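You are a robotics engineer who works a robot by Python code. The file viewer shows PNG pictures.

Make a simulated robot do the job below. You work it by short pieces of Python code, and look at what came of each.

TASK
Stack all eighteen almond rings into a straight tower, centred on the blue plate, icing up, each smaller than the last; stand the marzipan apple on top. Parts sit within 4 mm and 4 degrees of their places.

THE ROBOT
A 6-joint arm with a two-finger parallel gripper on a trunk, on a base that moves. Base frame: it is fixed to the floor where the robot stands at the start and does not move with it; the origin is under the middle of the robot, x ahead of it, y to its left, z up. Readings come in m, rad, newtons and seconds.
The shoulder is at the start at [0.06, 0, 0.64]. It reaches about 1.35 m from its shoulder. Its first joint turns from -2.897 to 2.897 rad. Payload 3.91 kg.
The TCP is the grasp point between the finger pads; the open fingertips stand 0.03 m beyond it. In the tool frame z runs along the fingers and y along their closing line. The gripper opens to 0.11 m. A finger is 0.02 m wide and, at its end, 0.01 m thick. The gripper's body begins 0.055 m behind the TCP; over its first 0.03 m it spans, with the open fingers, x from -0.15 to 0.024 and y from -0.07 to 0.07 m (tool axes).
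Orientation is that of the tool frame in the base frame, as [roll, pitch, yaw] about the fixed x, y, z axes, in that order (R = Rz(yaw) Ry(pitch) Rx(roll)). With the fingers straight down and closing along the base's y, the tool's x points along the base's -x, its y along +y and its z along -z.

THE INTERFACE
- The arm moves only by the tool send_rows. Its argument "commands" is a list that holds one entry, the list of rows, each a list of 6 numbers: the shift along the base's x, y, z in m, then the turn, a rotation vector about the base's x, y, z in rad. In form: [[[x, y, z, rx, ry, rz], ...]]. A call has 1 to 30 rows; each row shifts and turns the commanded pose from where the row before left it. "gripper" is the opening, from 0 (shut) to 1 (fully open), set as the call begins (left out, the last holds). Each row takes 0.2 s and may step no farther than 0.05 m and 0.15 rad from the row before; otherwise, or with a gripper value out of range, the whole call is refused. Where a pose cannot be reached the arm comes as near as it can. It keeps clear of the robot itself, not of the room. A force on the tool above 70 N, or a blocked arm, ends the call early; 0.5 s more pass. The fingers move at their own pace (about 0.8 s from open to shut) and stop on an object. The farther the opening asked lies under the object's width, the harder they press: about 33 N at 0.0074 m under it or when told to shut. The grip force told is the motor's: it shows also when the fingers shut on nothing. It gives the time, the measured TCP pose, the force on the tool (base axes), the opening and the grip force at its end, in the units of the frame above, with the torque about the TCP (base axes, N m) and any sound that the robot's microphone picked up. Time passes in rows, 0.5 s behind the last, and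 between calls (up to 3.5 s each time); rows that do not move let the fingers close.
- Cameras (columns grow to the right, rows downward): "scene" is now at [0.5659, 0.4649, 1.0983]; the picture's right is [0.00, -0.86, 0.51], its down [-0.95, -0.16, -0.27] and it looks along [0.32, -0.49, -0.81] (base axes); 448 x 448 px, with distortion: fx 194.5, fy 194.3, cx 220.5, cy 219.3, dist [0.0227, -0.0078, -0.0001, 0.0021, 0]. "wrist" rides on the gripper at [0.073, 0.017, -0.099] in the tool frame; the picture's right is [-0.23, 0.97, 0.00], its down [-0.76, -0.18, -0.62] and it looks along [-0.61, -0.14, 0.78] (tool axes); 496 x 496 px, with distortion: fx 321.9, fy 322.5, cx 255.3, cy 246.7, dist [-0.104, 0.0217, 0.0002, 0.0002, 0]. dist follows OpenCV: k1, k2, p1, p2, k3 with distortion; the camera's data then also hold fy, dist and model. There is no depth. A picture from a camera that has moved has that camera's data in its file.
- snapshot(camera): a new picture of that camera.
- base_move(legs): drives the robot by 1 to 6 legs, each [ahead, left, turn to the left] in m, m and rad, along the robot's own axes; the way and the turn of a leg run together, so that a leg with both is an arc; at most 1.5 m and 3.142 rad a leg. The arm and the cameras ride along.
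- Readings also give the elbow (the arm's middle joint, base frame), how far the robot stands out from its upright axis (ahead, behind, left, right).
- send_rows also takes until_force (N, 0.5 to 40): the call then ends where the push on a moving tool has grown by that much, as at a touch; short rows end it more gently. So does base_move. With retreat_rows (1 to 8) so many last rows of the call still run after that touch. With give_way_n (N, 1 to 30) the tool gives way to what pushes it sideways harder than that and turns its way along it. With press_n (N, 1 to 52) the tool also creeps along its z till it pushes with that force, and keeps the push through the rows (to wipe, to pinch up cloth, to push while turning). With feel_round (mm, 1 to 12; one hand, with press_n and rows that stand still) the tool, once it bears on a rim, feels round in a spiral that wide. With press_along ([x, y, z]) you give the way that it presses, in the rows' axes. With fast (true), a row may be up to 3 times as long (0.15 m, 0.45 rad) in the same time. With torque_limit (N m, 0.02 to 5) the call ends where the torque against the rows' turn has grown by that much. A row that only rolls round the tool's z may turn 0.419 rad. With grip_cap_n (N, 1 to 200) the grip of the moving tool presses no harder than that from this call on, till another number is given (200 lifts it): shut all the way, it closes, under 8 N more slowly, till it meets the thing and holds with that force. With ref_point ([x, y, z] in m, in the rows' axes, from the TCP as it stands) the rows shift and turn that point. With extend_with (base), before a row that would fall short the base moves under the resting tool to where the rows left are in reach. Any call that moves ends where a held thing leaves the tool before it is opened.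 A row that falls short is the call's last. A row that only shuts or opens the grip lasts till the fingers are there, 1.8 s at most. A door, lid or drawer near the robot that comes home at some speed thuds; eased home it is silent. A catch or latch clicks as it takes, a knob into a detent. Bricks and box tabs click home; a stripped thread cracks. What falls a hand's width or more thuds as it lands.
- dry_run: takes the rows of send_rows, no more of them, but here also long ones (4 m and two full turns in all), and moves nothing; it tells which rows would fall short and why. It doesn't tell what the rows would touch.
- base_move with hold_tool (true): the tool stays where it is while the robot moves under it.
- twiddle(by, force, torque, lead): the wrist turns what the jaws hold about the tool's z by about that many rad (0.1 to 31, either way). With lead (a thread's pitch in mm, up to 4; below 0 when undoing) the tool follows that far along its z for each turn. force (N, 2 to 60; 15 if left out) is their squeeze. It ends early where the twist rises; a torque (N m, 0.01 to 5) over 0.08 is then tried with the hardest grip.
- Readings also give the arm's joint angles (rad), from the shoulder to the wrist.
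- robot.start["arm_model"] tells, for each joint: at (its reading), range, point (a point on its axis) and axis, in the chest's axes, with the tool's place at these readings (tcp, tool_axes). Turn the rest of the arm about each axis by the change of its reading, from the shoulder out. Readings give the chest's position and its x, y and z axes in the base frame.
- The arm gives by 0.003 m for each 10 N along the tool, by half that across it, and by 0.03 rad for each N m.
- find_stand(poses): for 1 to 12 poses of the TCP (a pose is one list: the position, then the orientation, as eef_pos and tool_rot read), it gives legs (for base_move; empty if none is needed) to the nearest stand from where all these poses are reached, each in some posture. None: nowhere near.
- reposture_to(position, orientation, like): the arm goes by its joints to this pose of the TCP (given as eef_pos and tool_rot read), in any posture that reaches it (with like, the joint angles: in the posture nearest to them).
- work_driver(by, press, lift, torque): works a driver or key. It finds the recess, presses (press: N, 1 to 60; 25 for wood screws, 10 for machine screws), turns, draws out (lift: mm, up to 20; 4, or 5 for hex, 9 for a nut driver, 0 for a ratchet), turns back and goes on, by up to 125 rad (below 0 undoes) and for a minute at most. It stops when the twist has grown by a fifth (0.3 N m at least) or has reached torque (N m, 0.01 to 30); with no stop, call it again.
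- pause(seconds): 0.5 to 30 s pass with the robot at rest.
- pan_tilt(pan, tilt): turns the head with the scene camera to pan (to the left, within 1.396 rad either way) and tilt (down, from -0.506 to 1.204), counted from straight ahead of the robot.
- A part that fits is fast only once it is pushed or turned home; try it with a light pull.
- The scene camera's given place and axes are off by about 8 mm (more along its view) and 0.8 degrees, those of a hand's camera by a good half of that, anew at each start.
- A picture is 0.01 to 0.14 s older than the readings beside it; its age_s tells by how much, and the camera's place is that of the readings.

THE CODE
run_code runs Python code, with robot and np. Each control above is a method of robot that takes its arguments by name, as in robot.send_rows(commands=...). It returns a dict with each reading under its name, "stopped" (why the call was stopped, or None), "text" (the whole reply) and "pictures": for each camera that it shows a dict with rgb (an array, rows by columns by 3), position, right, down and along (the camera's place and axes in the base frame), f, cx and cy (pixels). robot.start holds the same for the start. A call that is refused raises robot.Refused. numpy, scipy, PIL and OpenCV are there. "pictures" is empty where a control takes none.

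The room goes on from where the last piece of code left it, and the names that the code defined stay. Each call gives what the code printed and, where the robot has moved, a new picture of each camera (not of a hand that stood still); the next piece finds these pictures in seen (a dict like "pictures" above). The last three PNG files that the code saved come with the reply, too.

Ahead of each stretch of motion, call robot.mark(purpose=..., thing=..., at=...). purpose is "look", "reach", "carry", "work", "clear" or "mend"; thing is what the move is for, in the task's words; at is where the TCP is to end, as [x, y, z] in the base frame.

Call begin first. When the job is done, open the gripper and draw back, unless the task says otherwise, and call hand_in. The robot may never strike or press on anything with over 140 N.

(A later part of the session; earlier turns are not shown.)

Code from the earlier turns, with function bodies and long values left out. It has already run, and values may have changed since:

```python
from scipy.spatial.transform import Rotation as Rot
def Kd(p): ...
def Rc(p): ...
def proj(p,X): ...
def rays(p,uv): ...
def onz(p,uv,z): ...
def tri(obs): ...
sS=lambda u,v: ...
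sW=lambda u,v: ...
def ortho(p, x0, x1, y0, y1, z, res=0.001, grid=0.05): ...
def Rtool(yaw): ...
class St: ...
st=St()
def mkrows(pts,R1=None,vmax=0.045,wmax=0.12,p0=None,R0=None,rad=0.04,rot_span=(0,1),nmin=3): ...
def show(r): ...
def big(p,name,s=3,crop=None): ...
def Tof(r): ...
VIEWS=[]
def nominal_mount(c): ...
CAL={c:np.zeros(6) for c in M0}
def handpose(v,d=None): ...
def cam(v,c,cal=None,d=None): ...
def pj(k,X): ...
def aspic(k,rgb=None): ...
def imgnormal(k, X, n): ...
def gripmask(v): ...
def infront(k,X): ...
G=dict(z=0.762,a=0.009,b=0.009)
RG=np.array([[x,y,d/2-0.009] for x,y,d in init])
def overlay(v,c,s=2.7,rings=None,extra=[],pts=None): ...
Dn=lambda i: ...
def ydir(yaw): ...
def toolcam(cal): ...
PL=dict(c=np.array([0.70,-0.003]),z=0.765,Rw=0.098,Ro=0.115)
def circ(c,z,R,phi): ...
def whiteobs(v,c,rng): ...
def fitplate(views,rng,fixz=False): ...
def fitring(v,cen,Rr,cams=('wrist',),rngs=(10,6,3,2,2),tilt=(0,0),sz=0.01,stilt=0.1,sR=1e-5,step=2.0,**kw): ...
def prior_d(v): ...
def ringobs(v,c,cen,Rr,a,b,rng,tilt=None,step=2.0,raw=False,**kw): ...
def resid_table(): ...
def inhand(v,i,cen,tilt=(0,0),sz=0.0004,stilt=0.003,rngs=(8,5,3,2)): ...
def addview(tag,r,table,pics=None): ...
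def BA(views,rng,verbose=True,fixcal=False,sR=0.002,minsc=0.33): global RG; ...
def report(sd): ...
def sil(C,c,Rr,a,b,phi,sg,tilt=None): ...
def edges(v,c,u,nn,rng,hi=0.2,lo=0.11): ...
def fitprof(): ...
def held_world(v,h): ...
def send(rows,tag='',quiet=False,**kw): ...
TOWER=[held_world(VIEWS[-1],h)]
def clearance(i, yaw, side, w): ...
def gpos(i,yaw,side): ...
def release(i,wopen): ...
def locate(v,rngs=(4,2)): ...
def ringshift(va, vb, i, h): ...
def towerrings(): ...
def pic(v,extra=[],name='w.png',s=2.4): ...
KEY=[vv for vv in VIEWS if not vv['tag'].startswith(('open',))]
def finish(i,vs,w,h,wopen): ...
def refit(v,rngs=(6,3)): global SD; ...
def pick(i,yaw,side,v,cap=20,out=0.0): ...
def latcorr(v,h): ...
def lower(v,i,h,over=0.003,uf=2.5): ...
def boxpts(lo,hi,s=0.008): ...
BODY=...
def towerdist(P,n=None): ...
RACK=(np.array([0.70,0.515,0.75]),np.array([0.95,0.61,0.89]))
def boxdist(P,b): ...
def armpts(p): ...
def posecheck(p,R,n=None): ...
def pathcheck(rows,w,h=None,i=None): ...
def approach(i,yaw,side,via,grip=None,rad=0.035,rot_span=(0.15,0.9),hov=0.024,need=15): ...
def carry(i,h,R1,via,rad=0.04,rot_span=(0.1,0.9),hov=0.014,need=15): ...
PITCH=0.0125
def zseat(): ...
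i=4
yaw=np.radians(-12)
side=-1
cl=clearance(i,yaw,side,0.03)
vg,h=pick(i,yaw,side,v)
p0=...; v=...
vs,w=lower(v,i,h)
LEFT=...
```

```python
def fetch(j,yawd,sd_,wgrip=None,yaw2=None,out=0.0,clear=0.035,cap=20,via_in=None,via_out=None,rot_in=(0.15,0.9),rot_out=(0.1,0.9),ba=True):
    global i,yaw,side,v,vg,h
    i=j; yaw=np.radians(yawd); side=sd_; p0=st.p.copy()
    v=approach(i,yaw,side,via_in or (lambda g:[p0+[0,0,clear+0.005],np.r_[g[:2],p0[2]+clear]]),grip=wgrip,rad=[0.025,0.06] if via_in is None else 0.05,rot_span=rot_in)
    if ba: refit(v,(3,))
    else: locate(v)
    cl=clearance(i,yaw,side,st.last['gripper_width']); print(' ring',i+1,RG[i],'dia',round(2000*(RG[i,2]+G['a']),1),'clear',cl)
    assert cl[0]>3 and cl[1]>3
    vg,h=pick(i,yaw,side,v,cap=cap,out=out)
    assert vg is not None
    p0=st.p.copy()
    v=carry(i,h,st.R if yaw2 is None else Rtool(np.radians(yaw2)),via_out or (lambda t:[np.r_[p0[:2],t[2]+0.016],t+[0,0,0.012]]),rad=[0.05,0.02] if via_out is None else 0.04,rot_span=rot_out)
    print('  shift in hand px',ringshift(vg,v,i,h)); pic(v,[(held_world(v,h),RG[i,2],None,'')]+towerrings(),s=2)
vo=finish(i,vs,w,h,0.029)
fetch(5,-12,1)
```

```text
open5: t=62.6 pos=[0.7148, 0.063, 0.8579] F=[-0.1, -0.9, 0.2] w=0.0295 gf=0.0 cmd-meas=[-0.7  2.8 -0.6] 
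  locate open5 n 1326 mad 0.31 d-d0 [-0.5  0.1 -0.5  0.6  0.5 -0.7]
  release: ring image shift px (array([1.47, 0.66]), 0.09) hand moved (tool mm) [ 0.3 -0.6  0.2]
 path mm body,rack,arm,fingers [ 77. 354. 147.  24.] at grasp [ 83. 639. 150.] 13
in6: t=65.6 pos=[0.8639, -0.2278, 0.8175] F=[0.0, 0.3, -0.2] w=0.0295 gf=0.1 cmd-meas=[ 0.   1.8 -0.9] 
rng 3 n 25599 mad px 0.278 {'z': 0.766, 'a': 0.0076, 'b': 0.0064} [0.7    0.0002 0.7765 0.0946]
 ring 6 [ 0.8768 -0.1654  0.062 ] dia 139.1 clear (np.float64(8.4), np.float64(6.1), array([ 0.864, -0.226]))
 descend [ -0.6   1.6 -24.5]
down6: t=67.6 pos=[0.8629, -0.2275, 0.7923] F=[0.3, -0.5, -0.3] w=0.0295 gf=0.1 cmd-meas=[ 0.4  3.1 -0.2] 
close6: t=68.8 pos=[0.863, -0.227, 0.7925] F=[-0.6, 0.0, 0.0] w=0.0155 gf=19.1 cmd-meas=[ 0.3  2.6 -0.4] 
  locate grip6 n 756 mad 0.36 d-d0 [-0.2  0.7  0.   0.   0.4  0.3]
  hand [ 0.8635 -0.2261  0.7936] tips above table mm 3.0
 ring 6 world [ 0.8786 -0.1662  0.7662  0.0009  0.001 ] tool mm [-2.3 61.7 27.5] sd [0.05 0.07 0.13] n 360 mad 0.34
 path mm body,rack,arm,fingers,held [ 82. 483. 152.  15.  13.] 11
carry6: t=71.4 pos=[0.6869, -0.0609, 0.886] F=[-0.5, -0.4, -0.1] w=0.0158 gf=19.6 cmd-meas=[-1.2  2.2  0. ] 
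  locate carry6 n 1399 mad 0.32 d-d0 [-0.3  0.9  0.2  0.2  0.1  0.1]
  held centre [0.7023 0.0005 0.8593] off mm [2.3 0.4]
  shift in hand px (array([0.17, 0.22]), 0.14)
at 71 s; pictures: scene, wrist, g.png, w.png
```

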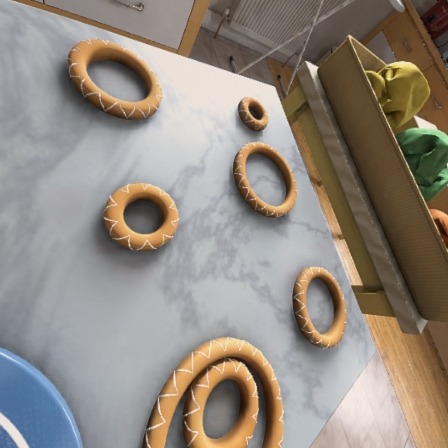

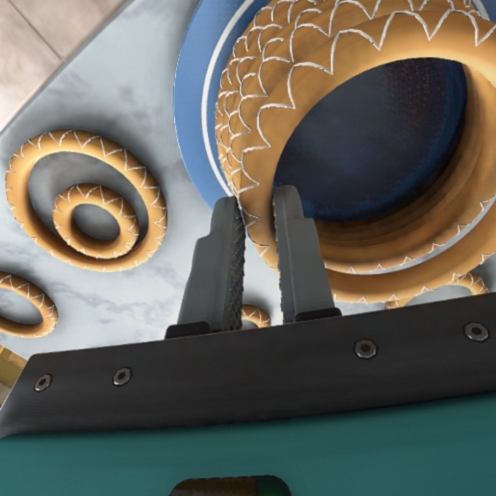

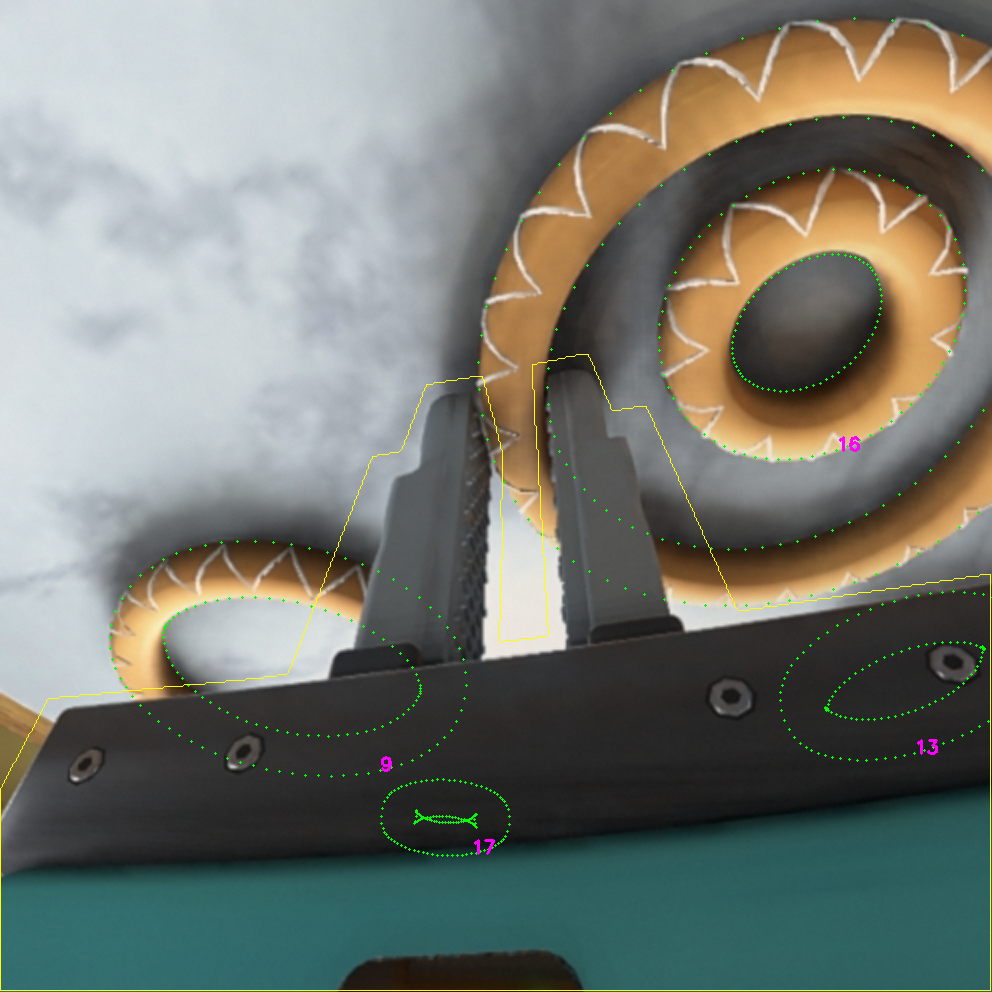

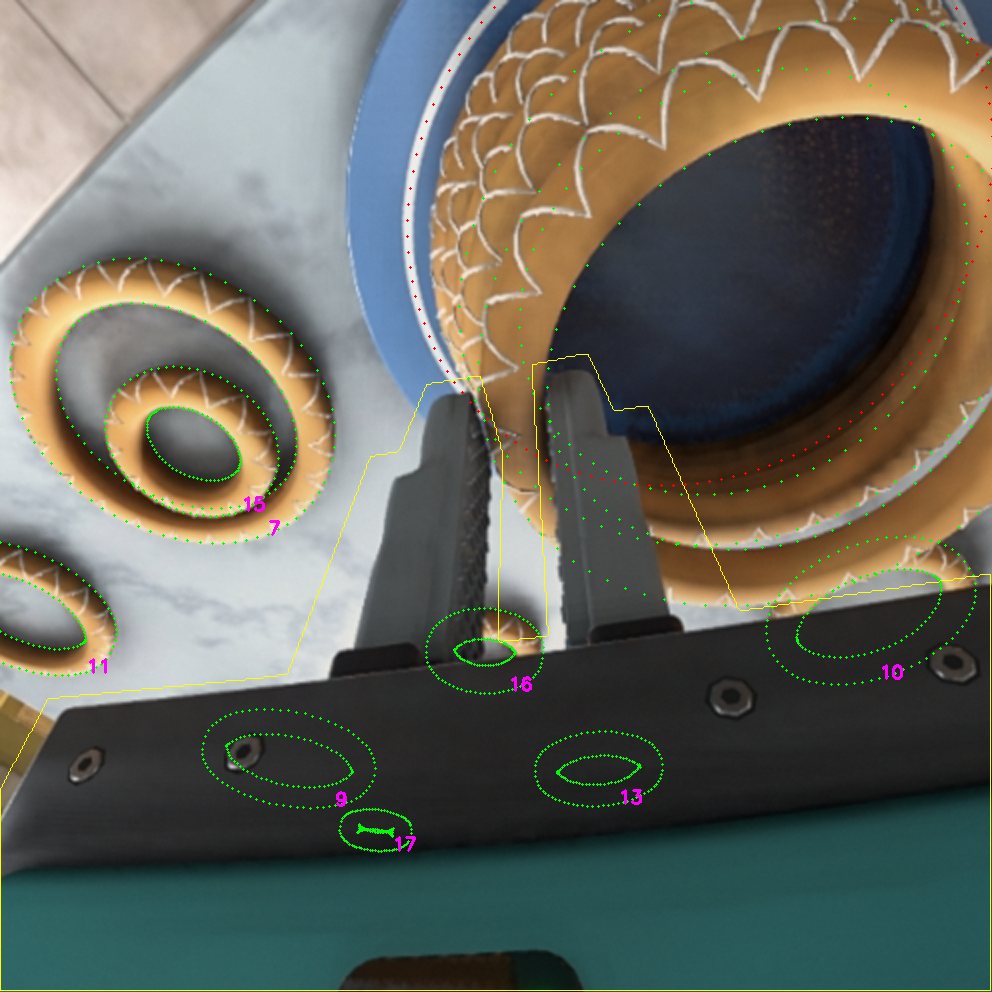

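```python
def place(wopen):
    global vs,w,vo
    vs,w=lower(v,i,h); sh=ringshift(vg,vs,i,h); print('  shift in hand px',sh)
    off=np.linalg.norm(w[:2]-PL['c'])
    assert st.last['stopped'] and off<0.0018 and abs(w[2]-zseat())<0.002 and np.abs(sh[0]).max()<2.5,(off,w[2]-zseat())
    vo=finish(i,vs,w,h,wopen)
place(0.028)
fetch(6,-45,1,yaw2=-15)
```

```text
near6: t=72.3 pos=[0.6855, -0.0607, 0.8753] F=[0.7, 0.3, -0.3] w=0.0158 gf=19.6 cmd-meas=[-1.   1.6  0.5] 
  locate near6 n 1339 mad 0.32 d-d0 [0.2 0.3 0.3 0.  0.3 0.3]
  off mm [1.1 0.3] gap 4.8
 lower by [-0.  -0.3] 4.8
set6: t=74.0 pos=[0.6859, -0.059, 0.8719] F=[0.4, -0.2, 1.0] w=0.0158 gf=19.4 cmd-meas=[-1.4 -0.4  0. ] stopped in row 5: the force on the tool changed by as much as was aske
  locate set6 n 1331 mad 0.3 d-d0 [-0.1  0.2 -0.3  0.6  0.2  0.6]
  seat [0.7006 0.0003 0.8444] off mm [0.6 0.2] pitch 12.8
  shift in hand px (array([0.13, 0.15]), 0.17)
open6: t=74.6 pos=[0.6857, -0.0591, 0.8716] F=[-0.6, 0.0, -0.5] w=0.0277 gf=0.0 cmd-meas=[-1.2 -0.3  0.3] 
  locate open6 n 1341 mad 0.31 d-d0 [-0.   0.2 -0.2  0.6  0.2  0.5]
  release: ring image shift px (array([0.27, 0.52]), 0.09) hand moved (tool mm) [ 0.1 -0.   0.2]
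 path mm body,rack,arm,fingers [ 79. 482. 149.  22.] at grasp [ 83. 646. 159.] 10
in7: t=77.0 pos=[0.6371, -0.2522, 0.8162] F=[0.3, 0.1, 0.1] w=0.0277 gf=0.2 cmd-meas=[1.4 1.1 0.4] 
rng 3 n 26509 mad px 0.282 {'z': 0.766, 'a': 0.0076, 'b': 0.0064} [0.7    0.0002 0.7765 0.0946]
 ring 7 [ 0.6797 -0.21    0.0584] dia 131.9 clear (np.float64(6.1), np.float64(5.1), array([ 0.638, -0.251]))
 descend [  0.5   0.9 -24.1]
down7: t=78.5 pos=[0.6392, -0.2526, 0.7925] F=[-0.7, -0.5, -0.3] w=0.0277 gf=0.0 cmd-meas=[-0.2  2.3  0. ] 
close7: t=79.8 pos=[0.638, -0.2508, 0.7919] F=[-0.6, -0.2, 1.4] w=0.0159 gf=19.0 cmd-meas=[1.  0.5 0.6] 
  locate grip7 n 541 mad 0.26 d-d0 [-0.1  0.3  0.3  0.5 -0.1  0.1]
  hand [ 0.6386 -0.2509  0.7933] tips above table mm 2.7
 ring 7 world [ 0.6788 -0.2089  0.7662  0.0014  0.0008] tool mm [ 1.  58.1 27.1] sd [0.06 0.05 0.13] n 282 mad 0.23
 path mm body,rack,arm,fingers,held [ 83. 479. 160.  15.  13.] 11
carry7: t=82.3 pos=[0.6852, -0.0573, 0.8964] F=[0.7, -0.5, -1.5] w=0.0159 gf=19.1 cmd-meas=[1.4 2.  1.9] 
  locate carry7 n 1139 mad 0.3 d-d0 [-0.1  0.5  0.6 -0.5  0.3  0.8]
  held centre [ 0.7003 -0.0005  0.8711] off mm [ 0.2 -0.7]
  shift in hand px (array([-0.1 ,  0.17]), 0.21)
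at 82 s; pictures: scene, wrist, g.png, w.png
```

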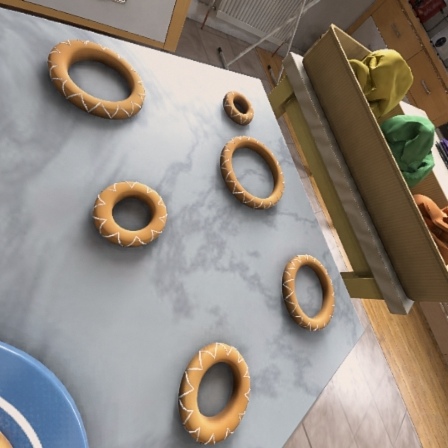

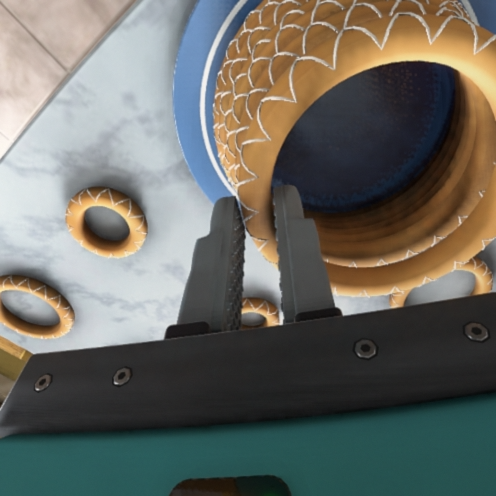

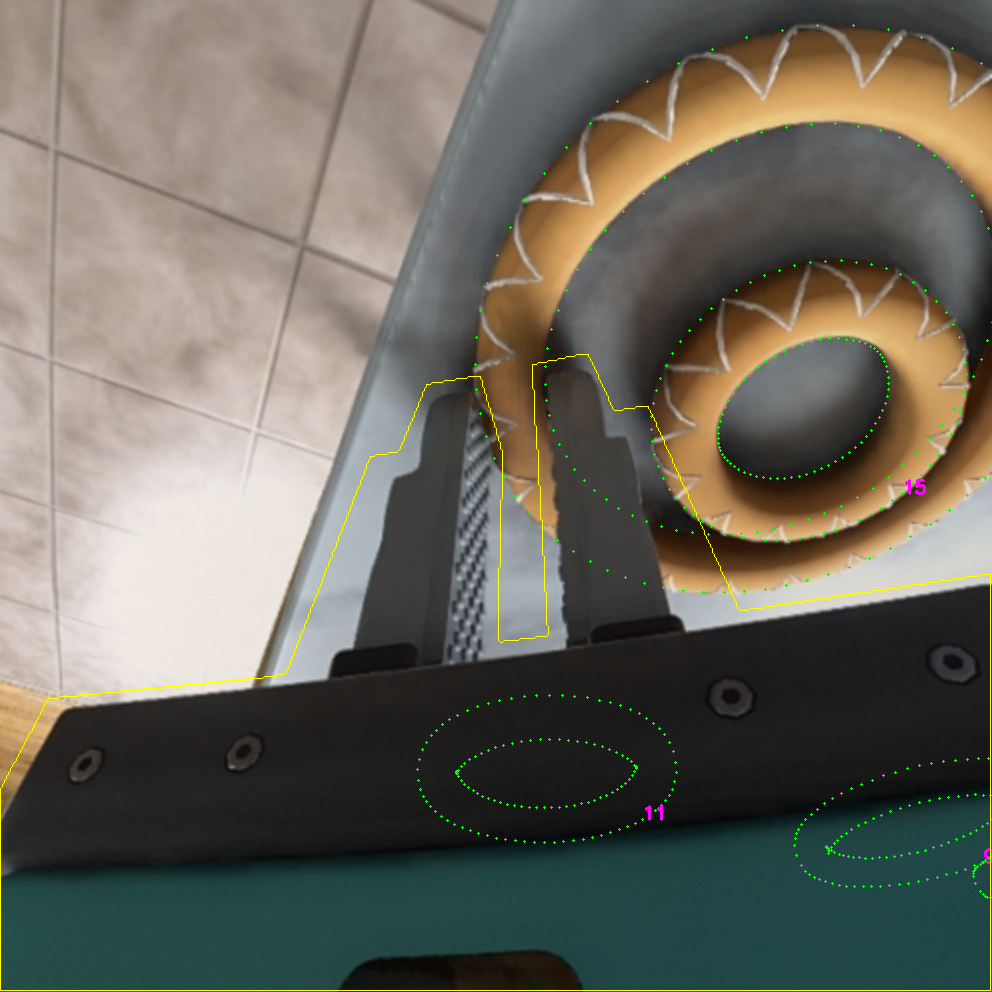

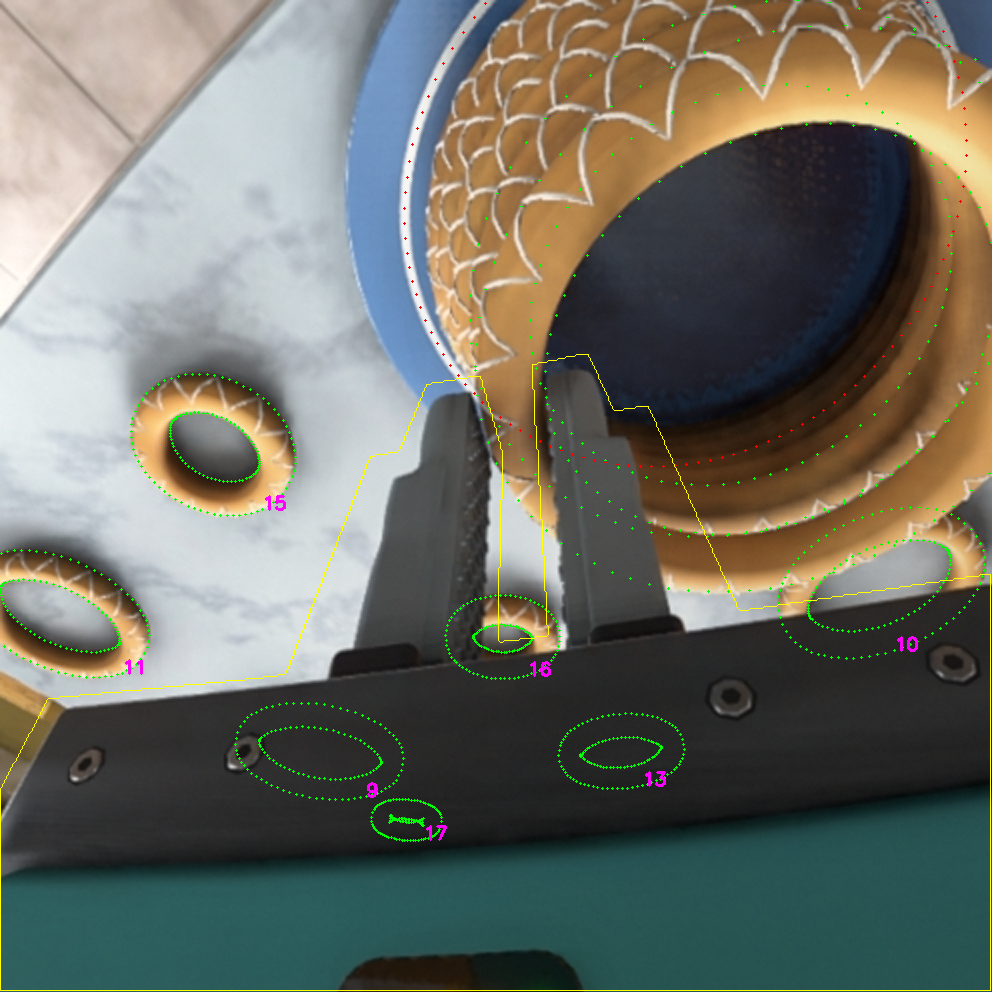

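```python
place(0.028)
fetch(7,45,-1,yaw2=15,rot_in=(0.12,0.92))
```

```text
lower by [-0.2  0.7] 13.8
set7: t=84.5 pos=[0.6876, -0.0552, 0.8831] F=[0.5, 0.6, 0.9] w=0.0159 gf=19.0 cmd-meas=[-1.2  0.7  0. ] stopped in row 7: the force on the tool changed by as much as was aske
  locate set7 n 1151 mad 0.32 d-d0 [-0.1  0.2  0.3 -0.5  0.6 -0.3]
  seat [0.7016 0.0017 0.8569] off mm [1.5 1.5] pitch 12.5
  shift in hand px (array([-0.18, -0.  ]), 0.23)
Traceback (most recent call last):
  File "code37", line 2, in <module>
    place(0.028)
    ~~~~~^^^^^^^
  File "code36", line 6, in place
    assert st.last['stopped'] and off<0.0018 and abs(w[2]-zseat())<0.002 and np.abs(sh[0]).max()<2.5,(off,w[2]-zseat())
           ^^^^^^^^^^^^^^^^^^^^^^^^^^^^^^^^^^^^^^^^^^^^^^^^^^^^^^^^^^^^^^^^^^^^^^^^^^^^^^^^^^^^^^^^^
AssertionError: (np.float64(0.0021777701671564275), np.float64(-0.0003386644314211651))
at 84 s; pictures: scene, wrist
```

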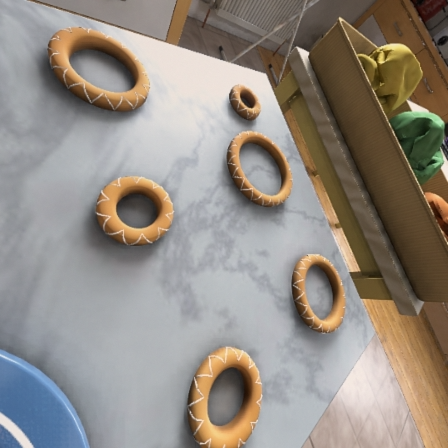

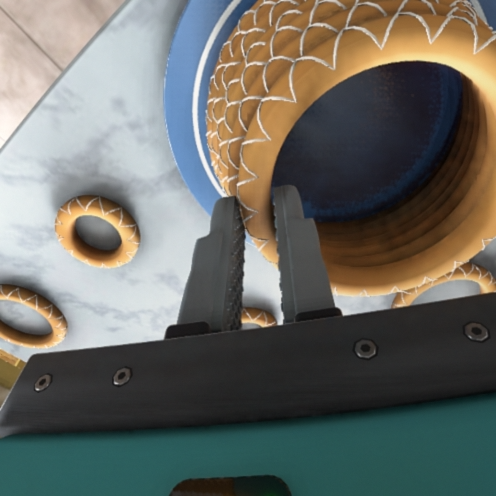

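```python
def mend(vs,h):
    w=held_world(vs,h); c=(PL['c']-w[:2])*0.9
    robot.mark(purpose='mend',thing=f'almond ring {i+1}',at=(st.p+np.r_[c,0]).tolist())
    rows=np.zeros((8,6)); rows[0,2]=0.002; rows[1,2]=0.0005; rows[1:3,:2]=c/2; rows[3:,2]=-0.0012
    r=send(rows,f'mend{i+1}',until_force=2.5)
    vs=addview(f'mend{i+1}',r,LEFT); locate(vs); w=held_world(vs,h)
    print('  seat',w,'off mm',np.round((w[:2]-PL['c'])*1000,1),'pitch',round((w[2]-TOWER[-1][2])*1000,1),ringshift(vg,vs,i,h))
    return vs,w
vs,w=mend(vs,h)
for vv in VIEWS:
    if vv['tag'].startswith(('carry','near','set','mend')): print(vv['tag'],np.round(1000*(vv['cmd'][0]-handpose(vv)[0]),1))
```

```text
mend7: t=86.4 pos=[0.687, -0.0571, 0.8836] F=[-0.6, 0.6, 0.6] w=0.0159 gf=19.4 cmd-meas=[-2.   1.2  0. ] stopped in row 7: the force on the tool changed by as much as was aske
  locate mend7 n 1147 mad 0.3 d-d0 [-0.6  0.2  0.4 -0.5  0.3 -0.1]
  seat [ 0.7002 -0.0004  0.8569] off mm [ 0.1 -0.6] pitch 12.5 (array([-0.18,  0.01]), 0.23)
carry1 [ 0.5  2.1 -1.4]
set1 [-1.2 -0.  -0.1]
carry2 [ 0.4 -0.1  0.1]
set2 [ 0.2  0.8 -1.1]
carry3 [ 0.6  0.6 -1. ]
set3 [ 0.4  0.4 -1. ]
carry4 [ 0.3  3.  -1.7]
near4 [ 0.9  1.5 -2.1]
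set4 [ 0.2  1.2 -0.3]
carry5 [-0.5  1.4 -0.5]
set5 [-0.5  2.1 -1.1]
carry6 [-1.6  0.6 -0.7]
near6 [-1.6  0.3 -1. ]
set6 [-1.   0.1  0.1]
carry7 [0.7 1.7 0.2]
set7 [-0.8  0.2 -0.8]
mend7 [-0.9  0.9 -0.3]
at 86 s; pictures: scene, wrist
```

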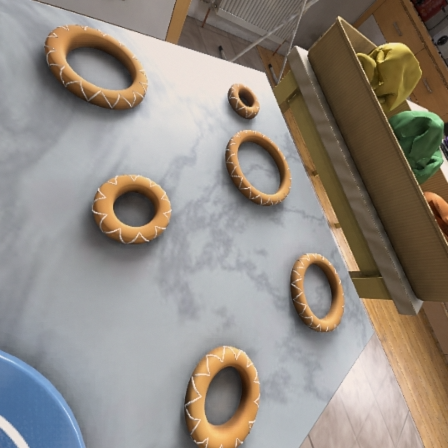

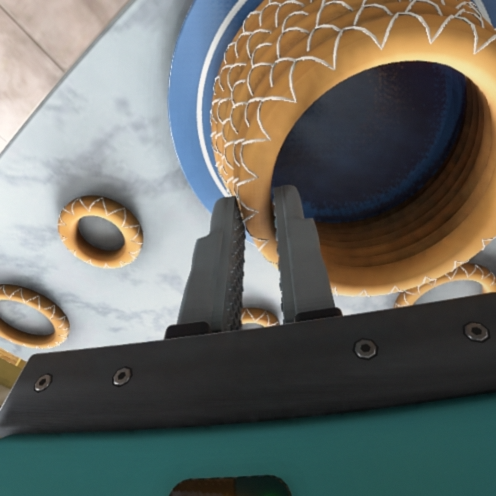

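```python
EM=np.array([-0.0004,0.0007])
def latcorr(v,h):
    w=held_world(v,h); e=(st.p-handpose(v)[0])[:2]
    ex=EM+0.4*(e-EM)
    return PL['c']-w[:2]+(ex-e),w
def carry(i,h,R1,via,rad=0.04,rot_span=(0.1,0.9),hov=0.008,need=15):
    tgt=np.r_[PL['c'],zseat()+hov+0.007]-R1.apply(h)+np.r_[EM,0]
    rows=mkrows(via(tgt)+[tgt],R1,rad=rad,rot_span=rot_span)
    ck=pathcheck(rows,st.last['gripper_width'],h,i); print(' path mm body,rack,arm,fingers,held',ck,len(rows))
    assert ck[:3].min()>=need and ck[3:].min()>=10
    rows=np.r_[rows,[[0,0,-.0045,0,0,0],[0,0,-.0025,0,0,0]]]
    robot.mark(purpose='carry',thing=f'almond ring {i+1}' if i<18 else 'marzipan apple',at=(tgt-[0,0,hov+0.007]).tolist())
    r=send(rows,f'carry{i+1}')
    v=addview(f'carry{i+1}',r,LEFT); locate(v)
    print('  held centre',held_world(v,h),'off mm',np.round((held_world(v,h)[:2]-PL['c'])*1000,1),'cmd-hand',np.round(1000*(st.p-handpose(v)[0]),1))
    return v
def lower(v,i,h,over=0.003,uf=2.5):
    c,w=latcorr(v,h); dz=w[2]-zseat()
    n1=2; rows=np.zeros((n1+int(round((0.002+over)/0.00125)),6))
    rows[:n1,2]=-max(dz-0.002,0.001)/n1; rows[n1:,2]=-0.00125; rows[0,:2]=c
    print(' lower by',np.round(c*1000,1),round(dz*1000,1))
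    r=send(rows,f'set{i+1}',until_force=uf)
    vs=addview(f'set{i+1}',r,LEFT); locate(vs); w=held_world(vs,h)
    print('  seat',w,'off mm',np.round((w[:2]-PL['c'])*1000,1),'pitch',round((w[2]-TOWER[-1][2])*1000,1),'cmd-hand',np.round(1000*(st.p-handpose(vs)[0]),1))
    return vs,w
vo=finish(i,vs,w,h,0.028)
fetch(7,45,-1,yaw2=15,rot_in=(0.12,0.92))
```

```text
open7: t=86.9 pos=[0.6869, -0.057, 0.8833] F=[0.0, 0.3, 1.1] w=0.028 gf=0.1 cmd-meas=[-1.9  1.1  0.3] 
  locate open7 n 1148 mad 0.3 d-d0 [-0.7  0.2  0.4 -0.4  0.5 -0.1]
  release: ring image shift px (array([-0.04,  0.41]), 0.08) hand moved (tool mm) [0.1 0.  0.3]
 path mm body,rack,arm,fingers [ 78. 122. 148.  25.] at grasp [ 91. 122. 156.] 15
in8: t=91.1 pos=[0.5863, 0.2328, 0.8155] F=[0.5, 0.5, 0.0] w=0.028 gf=0.0 cmd-meas=[0.4 1.5 1.1] 
rng 3 n 27476 mad px 0.288 {'z': 0.7661, 'a': 0.0076, 'b': 0.0064} [0.6999 0.0001 0.7765 0.0946]
 ring 8 [0.6252 0.1957 0.0545] dia 124.3 clear (np.float64(5.6), np.float64(5.2), array([0.587, 0.234]))
 descend [ -0.1   1.7 -24.1]
down8: t=92.5 pos=[0.5862, 0.2335, 0.7933] F=[-0.7, 0.6, 0.3] w=0.028 gf=0.2 cmd-meas=[ 0.4  2.5 -0.8] 
close8: t=93.7 pos=[0.5864, 0.2336, 0.7931] F=[1.4, 1.0, 0.1] w=0.0129 gf=18.8 cmd-meas=[ 0.2  2.4 -0.6] 
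  locate grip8 n 404 mad 0.56 d-d0 [ 0.1 -0.1  0.1  0.9 -0.3 -0.1]
  hand [0.5867 0.2344 0.793 ] tips above table mm 2.4
 ring 8 world [ 0.6263  0.1975  0.7666 -0.0007  0.0008] tool mm [ -1.8 -54.1  26.4] sd [0.1  0.06 0.14] n 466 mad 0.25
 path mm body,rack,arm,fingers,held [ 94. 121. 159.  15.  14.] 11
carry8: t=97.4 pos=[0.6831, 0.0519, 0.9041] F=[0.0, 0.0, -0.4] w=0.0129 gf=19.3 cmd-meas=[0.7 0.7 0.1] 
  locate carry8 n 939 mad 0.24 d-d0 [ 0.1 -0.1 -0.2  0.1 -0.  -0.4]
  held centre [0.6993 0.0003 0.878 ] off mm [-0.6  0.1] cmd-hand [ 0.3  0.6 -0.3]
  shift in hand px (array([ 0.01, -0.06]), 0.24)
at 97 s; pictures: scene, wrist, g.png, w.png
```

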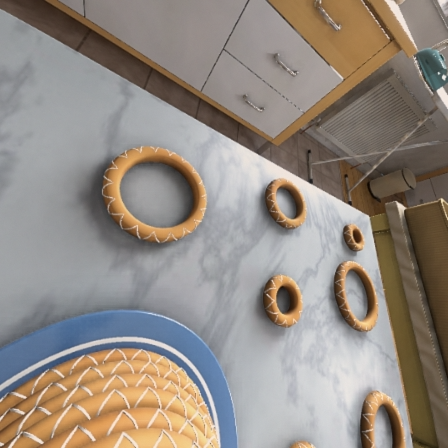

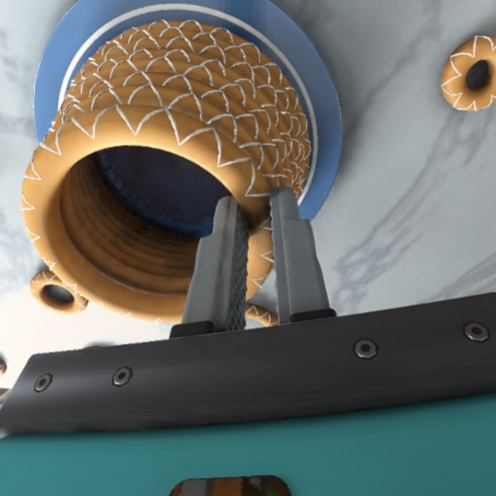

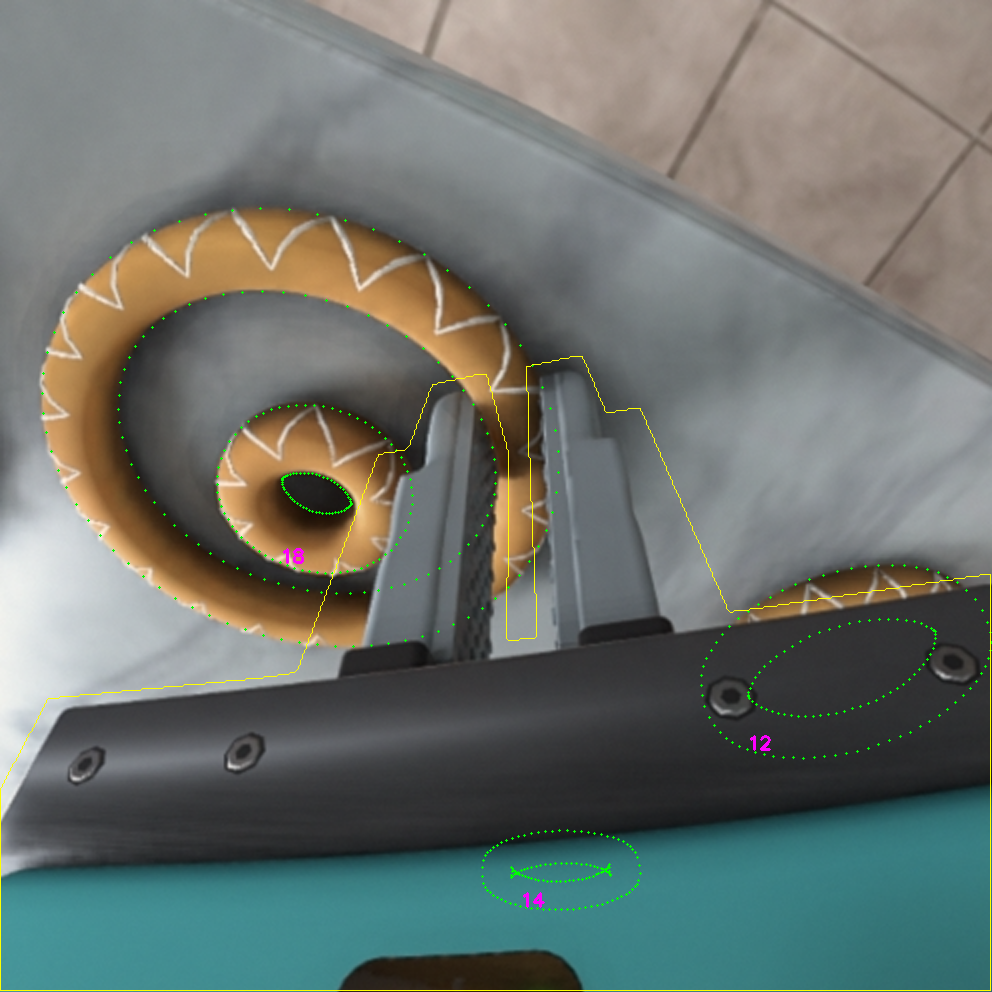

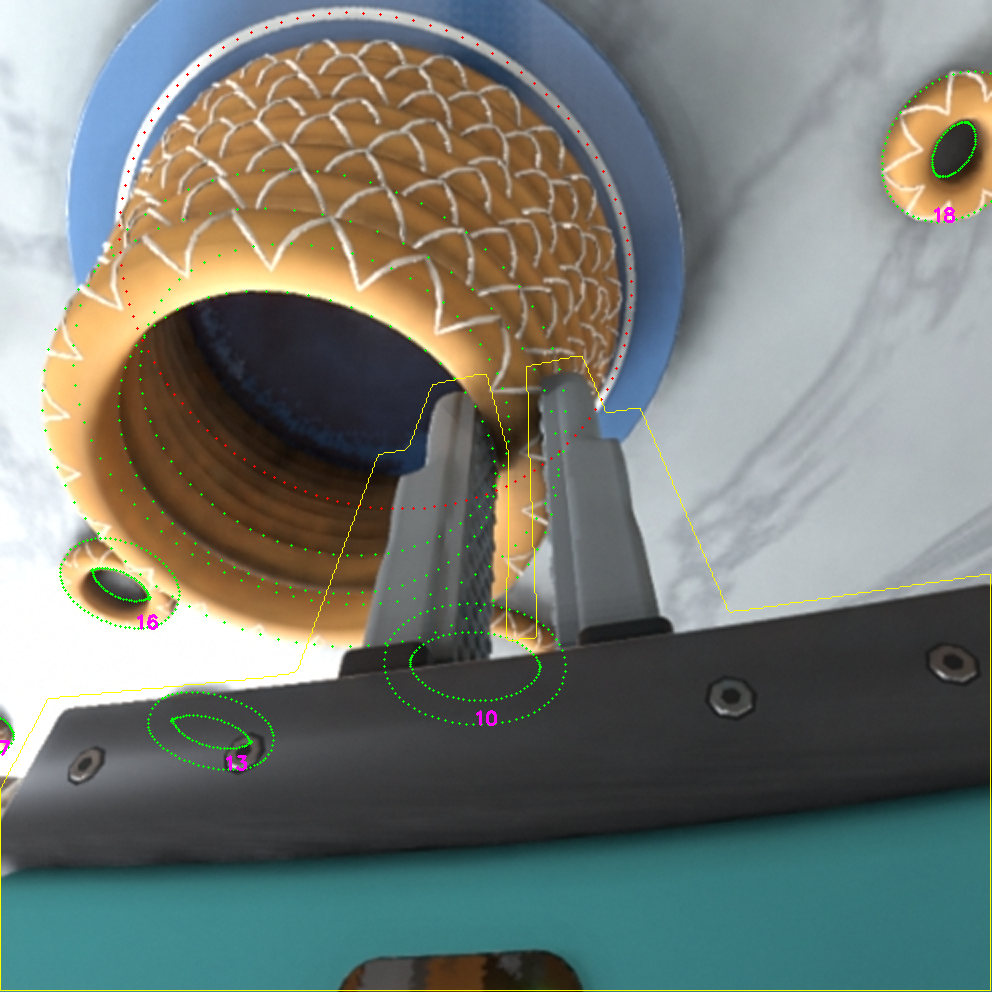

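```python
place(0.030)
fetch(8,0,-1,yaw2=-5)
```

```text
lower by [ 0.2 -0.1] 8.2
set8: t=99.2 pos=[0.6832, 0.0532, 0.8955] F=[0.4, 0.0, 1.5] w=0.0129 gf=19.3 cmd-meas=[ 0.8 -0.7  0. ] stopped in row 6: the force on the tool changed by as much as was aske
  locate set8 n 933 mad 0.24 d-d0 [ 0.1 -0.7 -0.1 -0.3 -0.   0. ]
  seat [ 0.6997 -0.0004  0.8693] off mm [-0.2 -0.5] pitch 12.4 cmd-hand [ 0.2  1.2 -0.2]
  shift in hand px (array([-0.06,  0.  ]), 0.24)
open8: t=99.8 pos=[0.6831, 0.0531, 0.8953] F=[0.7, -0.1, 0.6] w=0.0299 gf=0.0 cmd-meas=[ 0.9 -0.6  0.2] 
  locate open8 n 936 mad 0.23 d-d0 [ 0.2 -0.7 -0.1 -0.3 -0.2  0.1]
  release: ring image shift px (array([0.18, 0.39]), 0.07) hand moved (tool mm) [ 0.1 -0.1  0.2]
 path mm body,rack,arm,fingers [ 78. 347. 148.  25.] at grasp [171. 710. 144.] 16
in9: t=103.9 pos=[0.9221, -0.2864, 0.8176] F=[-0.4, -0.4, 0.0] w=0.0299 gf=0.0 cmd-meas=[ 0.4  1.6 -1. ] 
rng 3 n 28099 mad px 0.285 {'z': 0.7661, 'a': 0.0076, 'b': 0.0064} [0.6999 0.0001 0.7766 0.0946]
 ring 9 [ 0.9224 -0.3357  0.0509] dia 117.0 clear (np.float64(77.5), np.float64(6.0), array([ 0.922, -0.285]))
 descend [  0.1   1.5 -24.4]
down9: t=105.4 pos=[0.9219, -0.2838, 0.7917] F=[-0.8, -0.3, -0.2] w=0.0299 gf=0.0 cmd-meas=[0.6 0.5 0.5] 
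close9: t=106.6 pos=[0.9224, -0.2843, 0.7913] F=[0.3, -0.1, 0.2] w=0.0158 gf=19.5 cmd-meas=[0.1 1.  0.9] 
  locate grip9 n 231 mad 0.39 d-d0 [-0.2 -0.1  0.   0.2  0.3 -0.6]
  hand [ 0.9224 -0.2848  0.7929] tips above table mm 2.3
 ring 9 world [ 0.9229 -0.3354  0.766  -0.0036  0.001 ] tool mm [ -0.4 -50.8  26.7] sd [0.06 0.1  0.15] n 371 mad 0.17
 path mm body,rack,arm,fingers,held [102. 390. 145.  15.  14.] 16
carry9: t=111.0 pos=[0.7037, 0.0492, 0.9164] F=[-0.3, 0.3, -0.1] w=0.0156 gf=19.1 cmd-meas=[-0.2  2.2  0.5] 
  locate carry9 n 920 mad 0.26 d-d0 [-0.1  0.6 -0.1  0.1 -0.2  0. ]
  held centre [0.7003 0.0001 0.8905] off mm [ 0.3 -0.1] cmd-hand [-0.5  0.9 -0.6]
  shift in hand px (array([-0.23,  0.38]), 0.26)
at 111 s; pictures: scene, wrist, g.png, w.png
```

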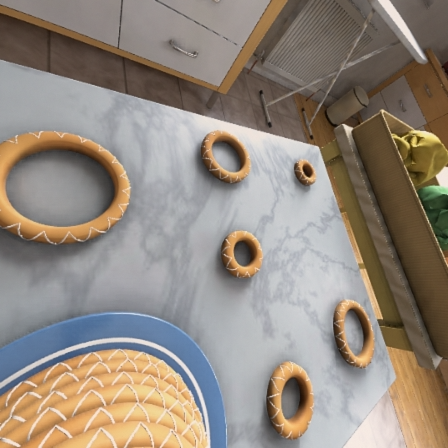

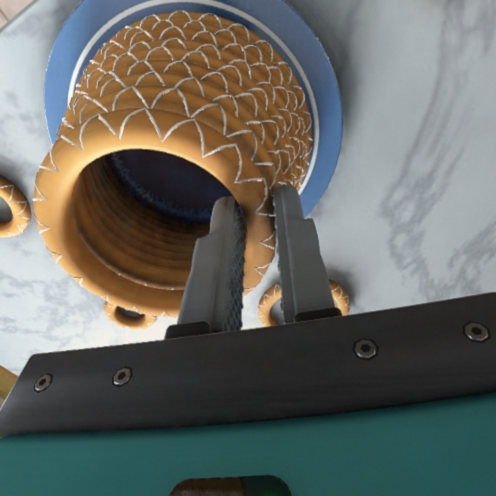

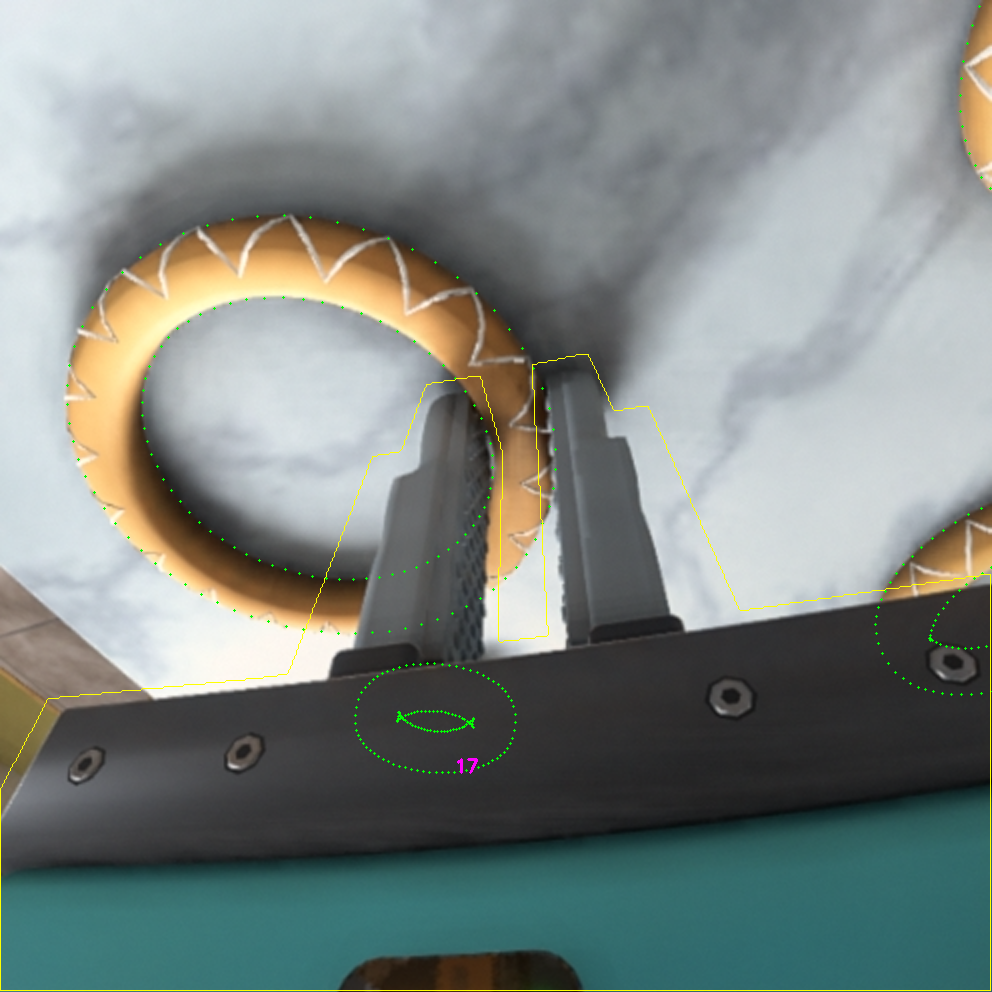

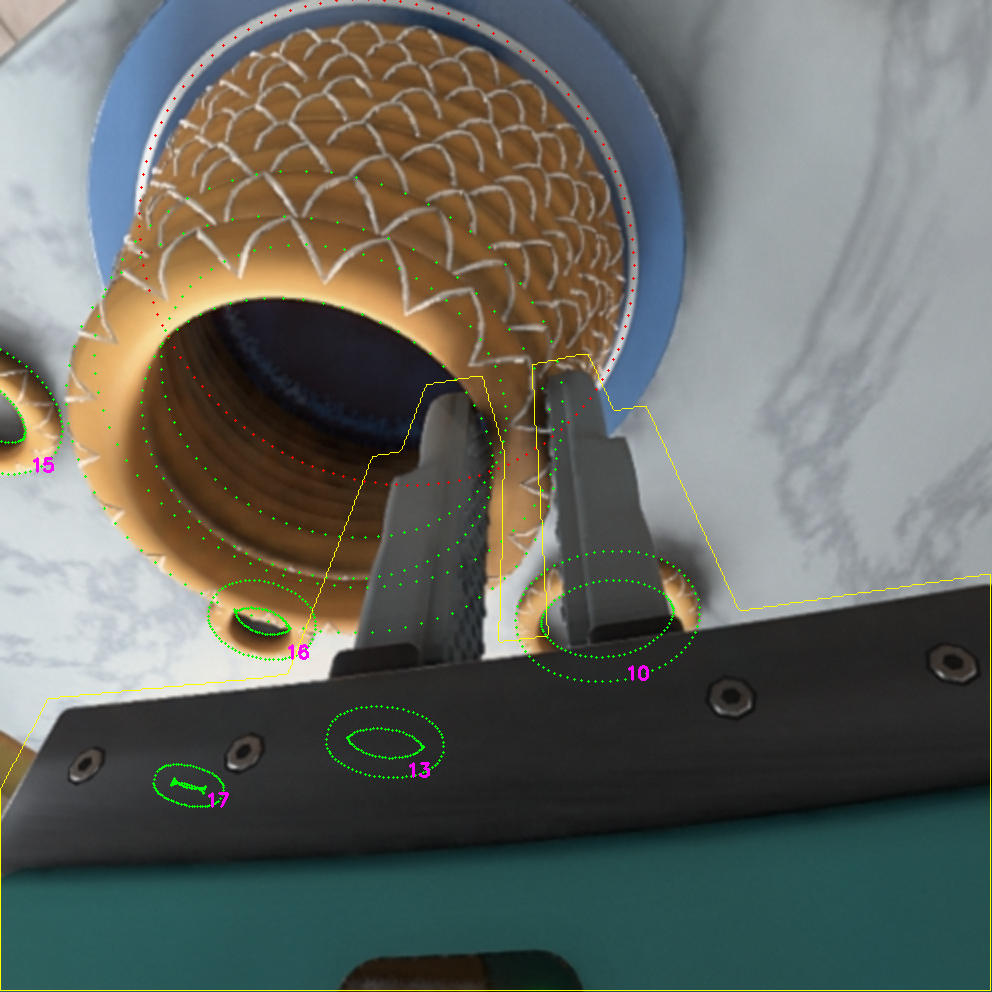

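```python
place(0.030)
fetch(9,-18,-1,yaw2=-10)
```

```text
lower by [-0.3 -0. ] 8.3
set9: t=112.9 pos=[0.7032, 0.049, 0.9073] F=[0.8, -0.4, 0.9] w=0.0156 gf=19.2 cmd-meas=[0.1 2.4 0. ] stopped in row 6: the force on the tool changed by as much as was aske
  locate set9 n 890 mad 0.25 d-d0 [-0.   0.2  0.  -0.1 -0.7  0.1]
  seat [ 0.6994 -0.0011  0.8817] off mm [-0.5 -1.2] pitch 12.4 cmd-hand [ 0.   1.9 -1.2]
  shift in hand px (array([-0.32,  0.54]), 0.26)
open9: t=113.5 pos=[0.7031, 0.0494, 0.907] F=[-0.1, -0.5, 0.6] w=0.0299 gf=0.1 cmd-meas=[0.2 2.  0.3] 
  locate open9 n 910 mad 0.24 d-d0 [-0.1  0.1  0.1 -0.2 -0.5  0.1]
  release: ring image shift px (array([-0.69,  0.36]), 0.09) hand moved (tool mm) [0.1 0.3 0.3]
 path mm body,rack,arm,fingers [ 77. 326.  89.  19.] at grasp [ 83. 325.  73.] 12
in10: t=116.5 pos=[0.9427, 0.0821, 0.8154] F=[0.4, -1.0, -0.3] w=0.0299 gf=0.0 cmd-meas=[-0.4  1.7  1.2] 
rng 3 n 28709 mad px 0.284 {'z': 0.766, 'a': 0.0076, 'b': 0.0064} [0.7    0.0001 0.7765 0.0946]
 ring 10 [0.9278 0.0392 0.047 ] dia 109.3 clear (np.float64(118.6), np.float64(5.8), array([0.942, 0.084]))
 descend [ -0.3   1.1 -23.9]
down10: t=118.0 pos=[0.942, 0.0842, 0.7923] F=[0.2, 0.3, 1.0] w=0.0299 gf=0.0 cmd-meas=[-0.   0.7  0.4] 
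close10: t=118.9 pos=[0.9422, 0.0839, 0.7934] F=[0.2, 0.8, 1.4] w=0.0136 gf=18.0 cmd-meas=[-0.2  1.  -0.7] 
  locate grip10 n 254 mad 0.3 d-d0 [-0.1  0.1 -0.2  0.5  0.1 -0.1]
  hand [0.9421 0.084  0.7938] tips above table mm 3.2
 ring 10 world [ 0.9266  0.0403  0.7663 -0.003   0.0017] tool mm [  1.2 -46.4  27.5] sd [0.05 0.11 0.16] n 425 mad 0.15
 path mm body,rack,arm,fingers,held [ 85. 324.  76.  16.  14.] 12
carry10: t=122.1 pos=[0.7081, 0.0448, 0.9302] F=[0.9, 0.6, -1.9] w=0.0136 gf=17.5 cmd-meas=[ 0.7  1.5 -0.1] 
  locate carry10 n 707 mad 0.3 d-d0 [-0.2 -0.2 -0.1 -0.5 -0.1 -0.2]
  held centre [ 0.6988 -0.0006  0.9038] off mm [-1.2 -0.7] cmd-hand [ 0.7  1.5 -1.2]
  shift in hand px (array([ 0.  , -0.05]), 0.11)
at 122 s; pictures: scene, wrist, g.png, w.png
```

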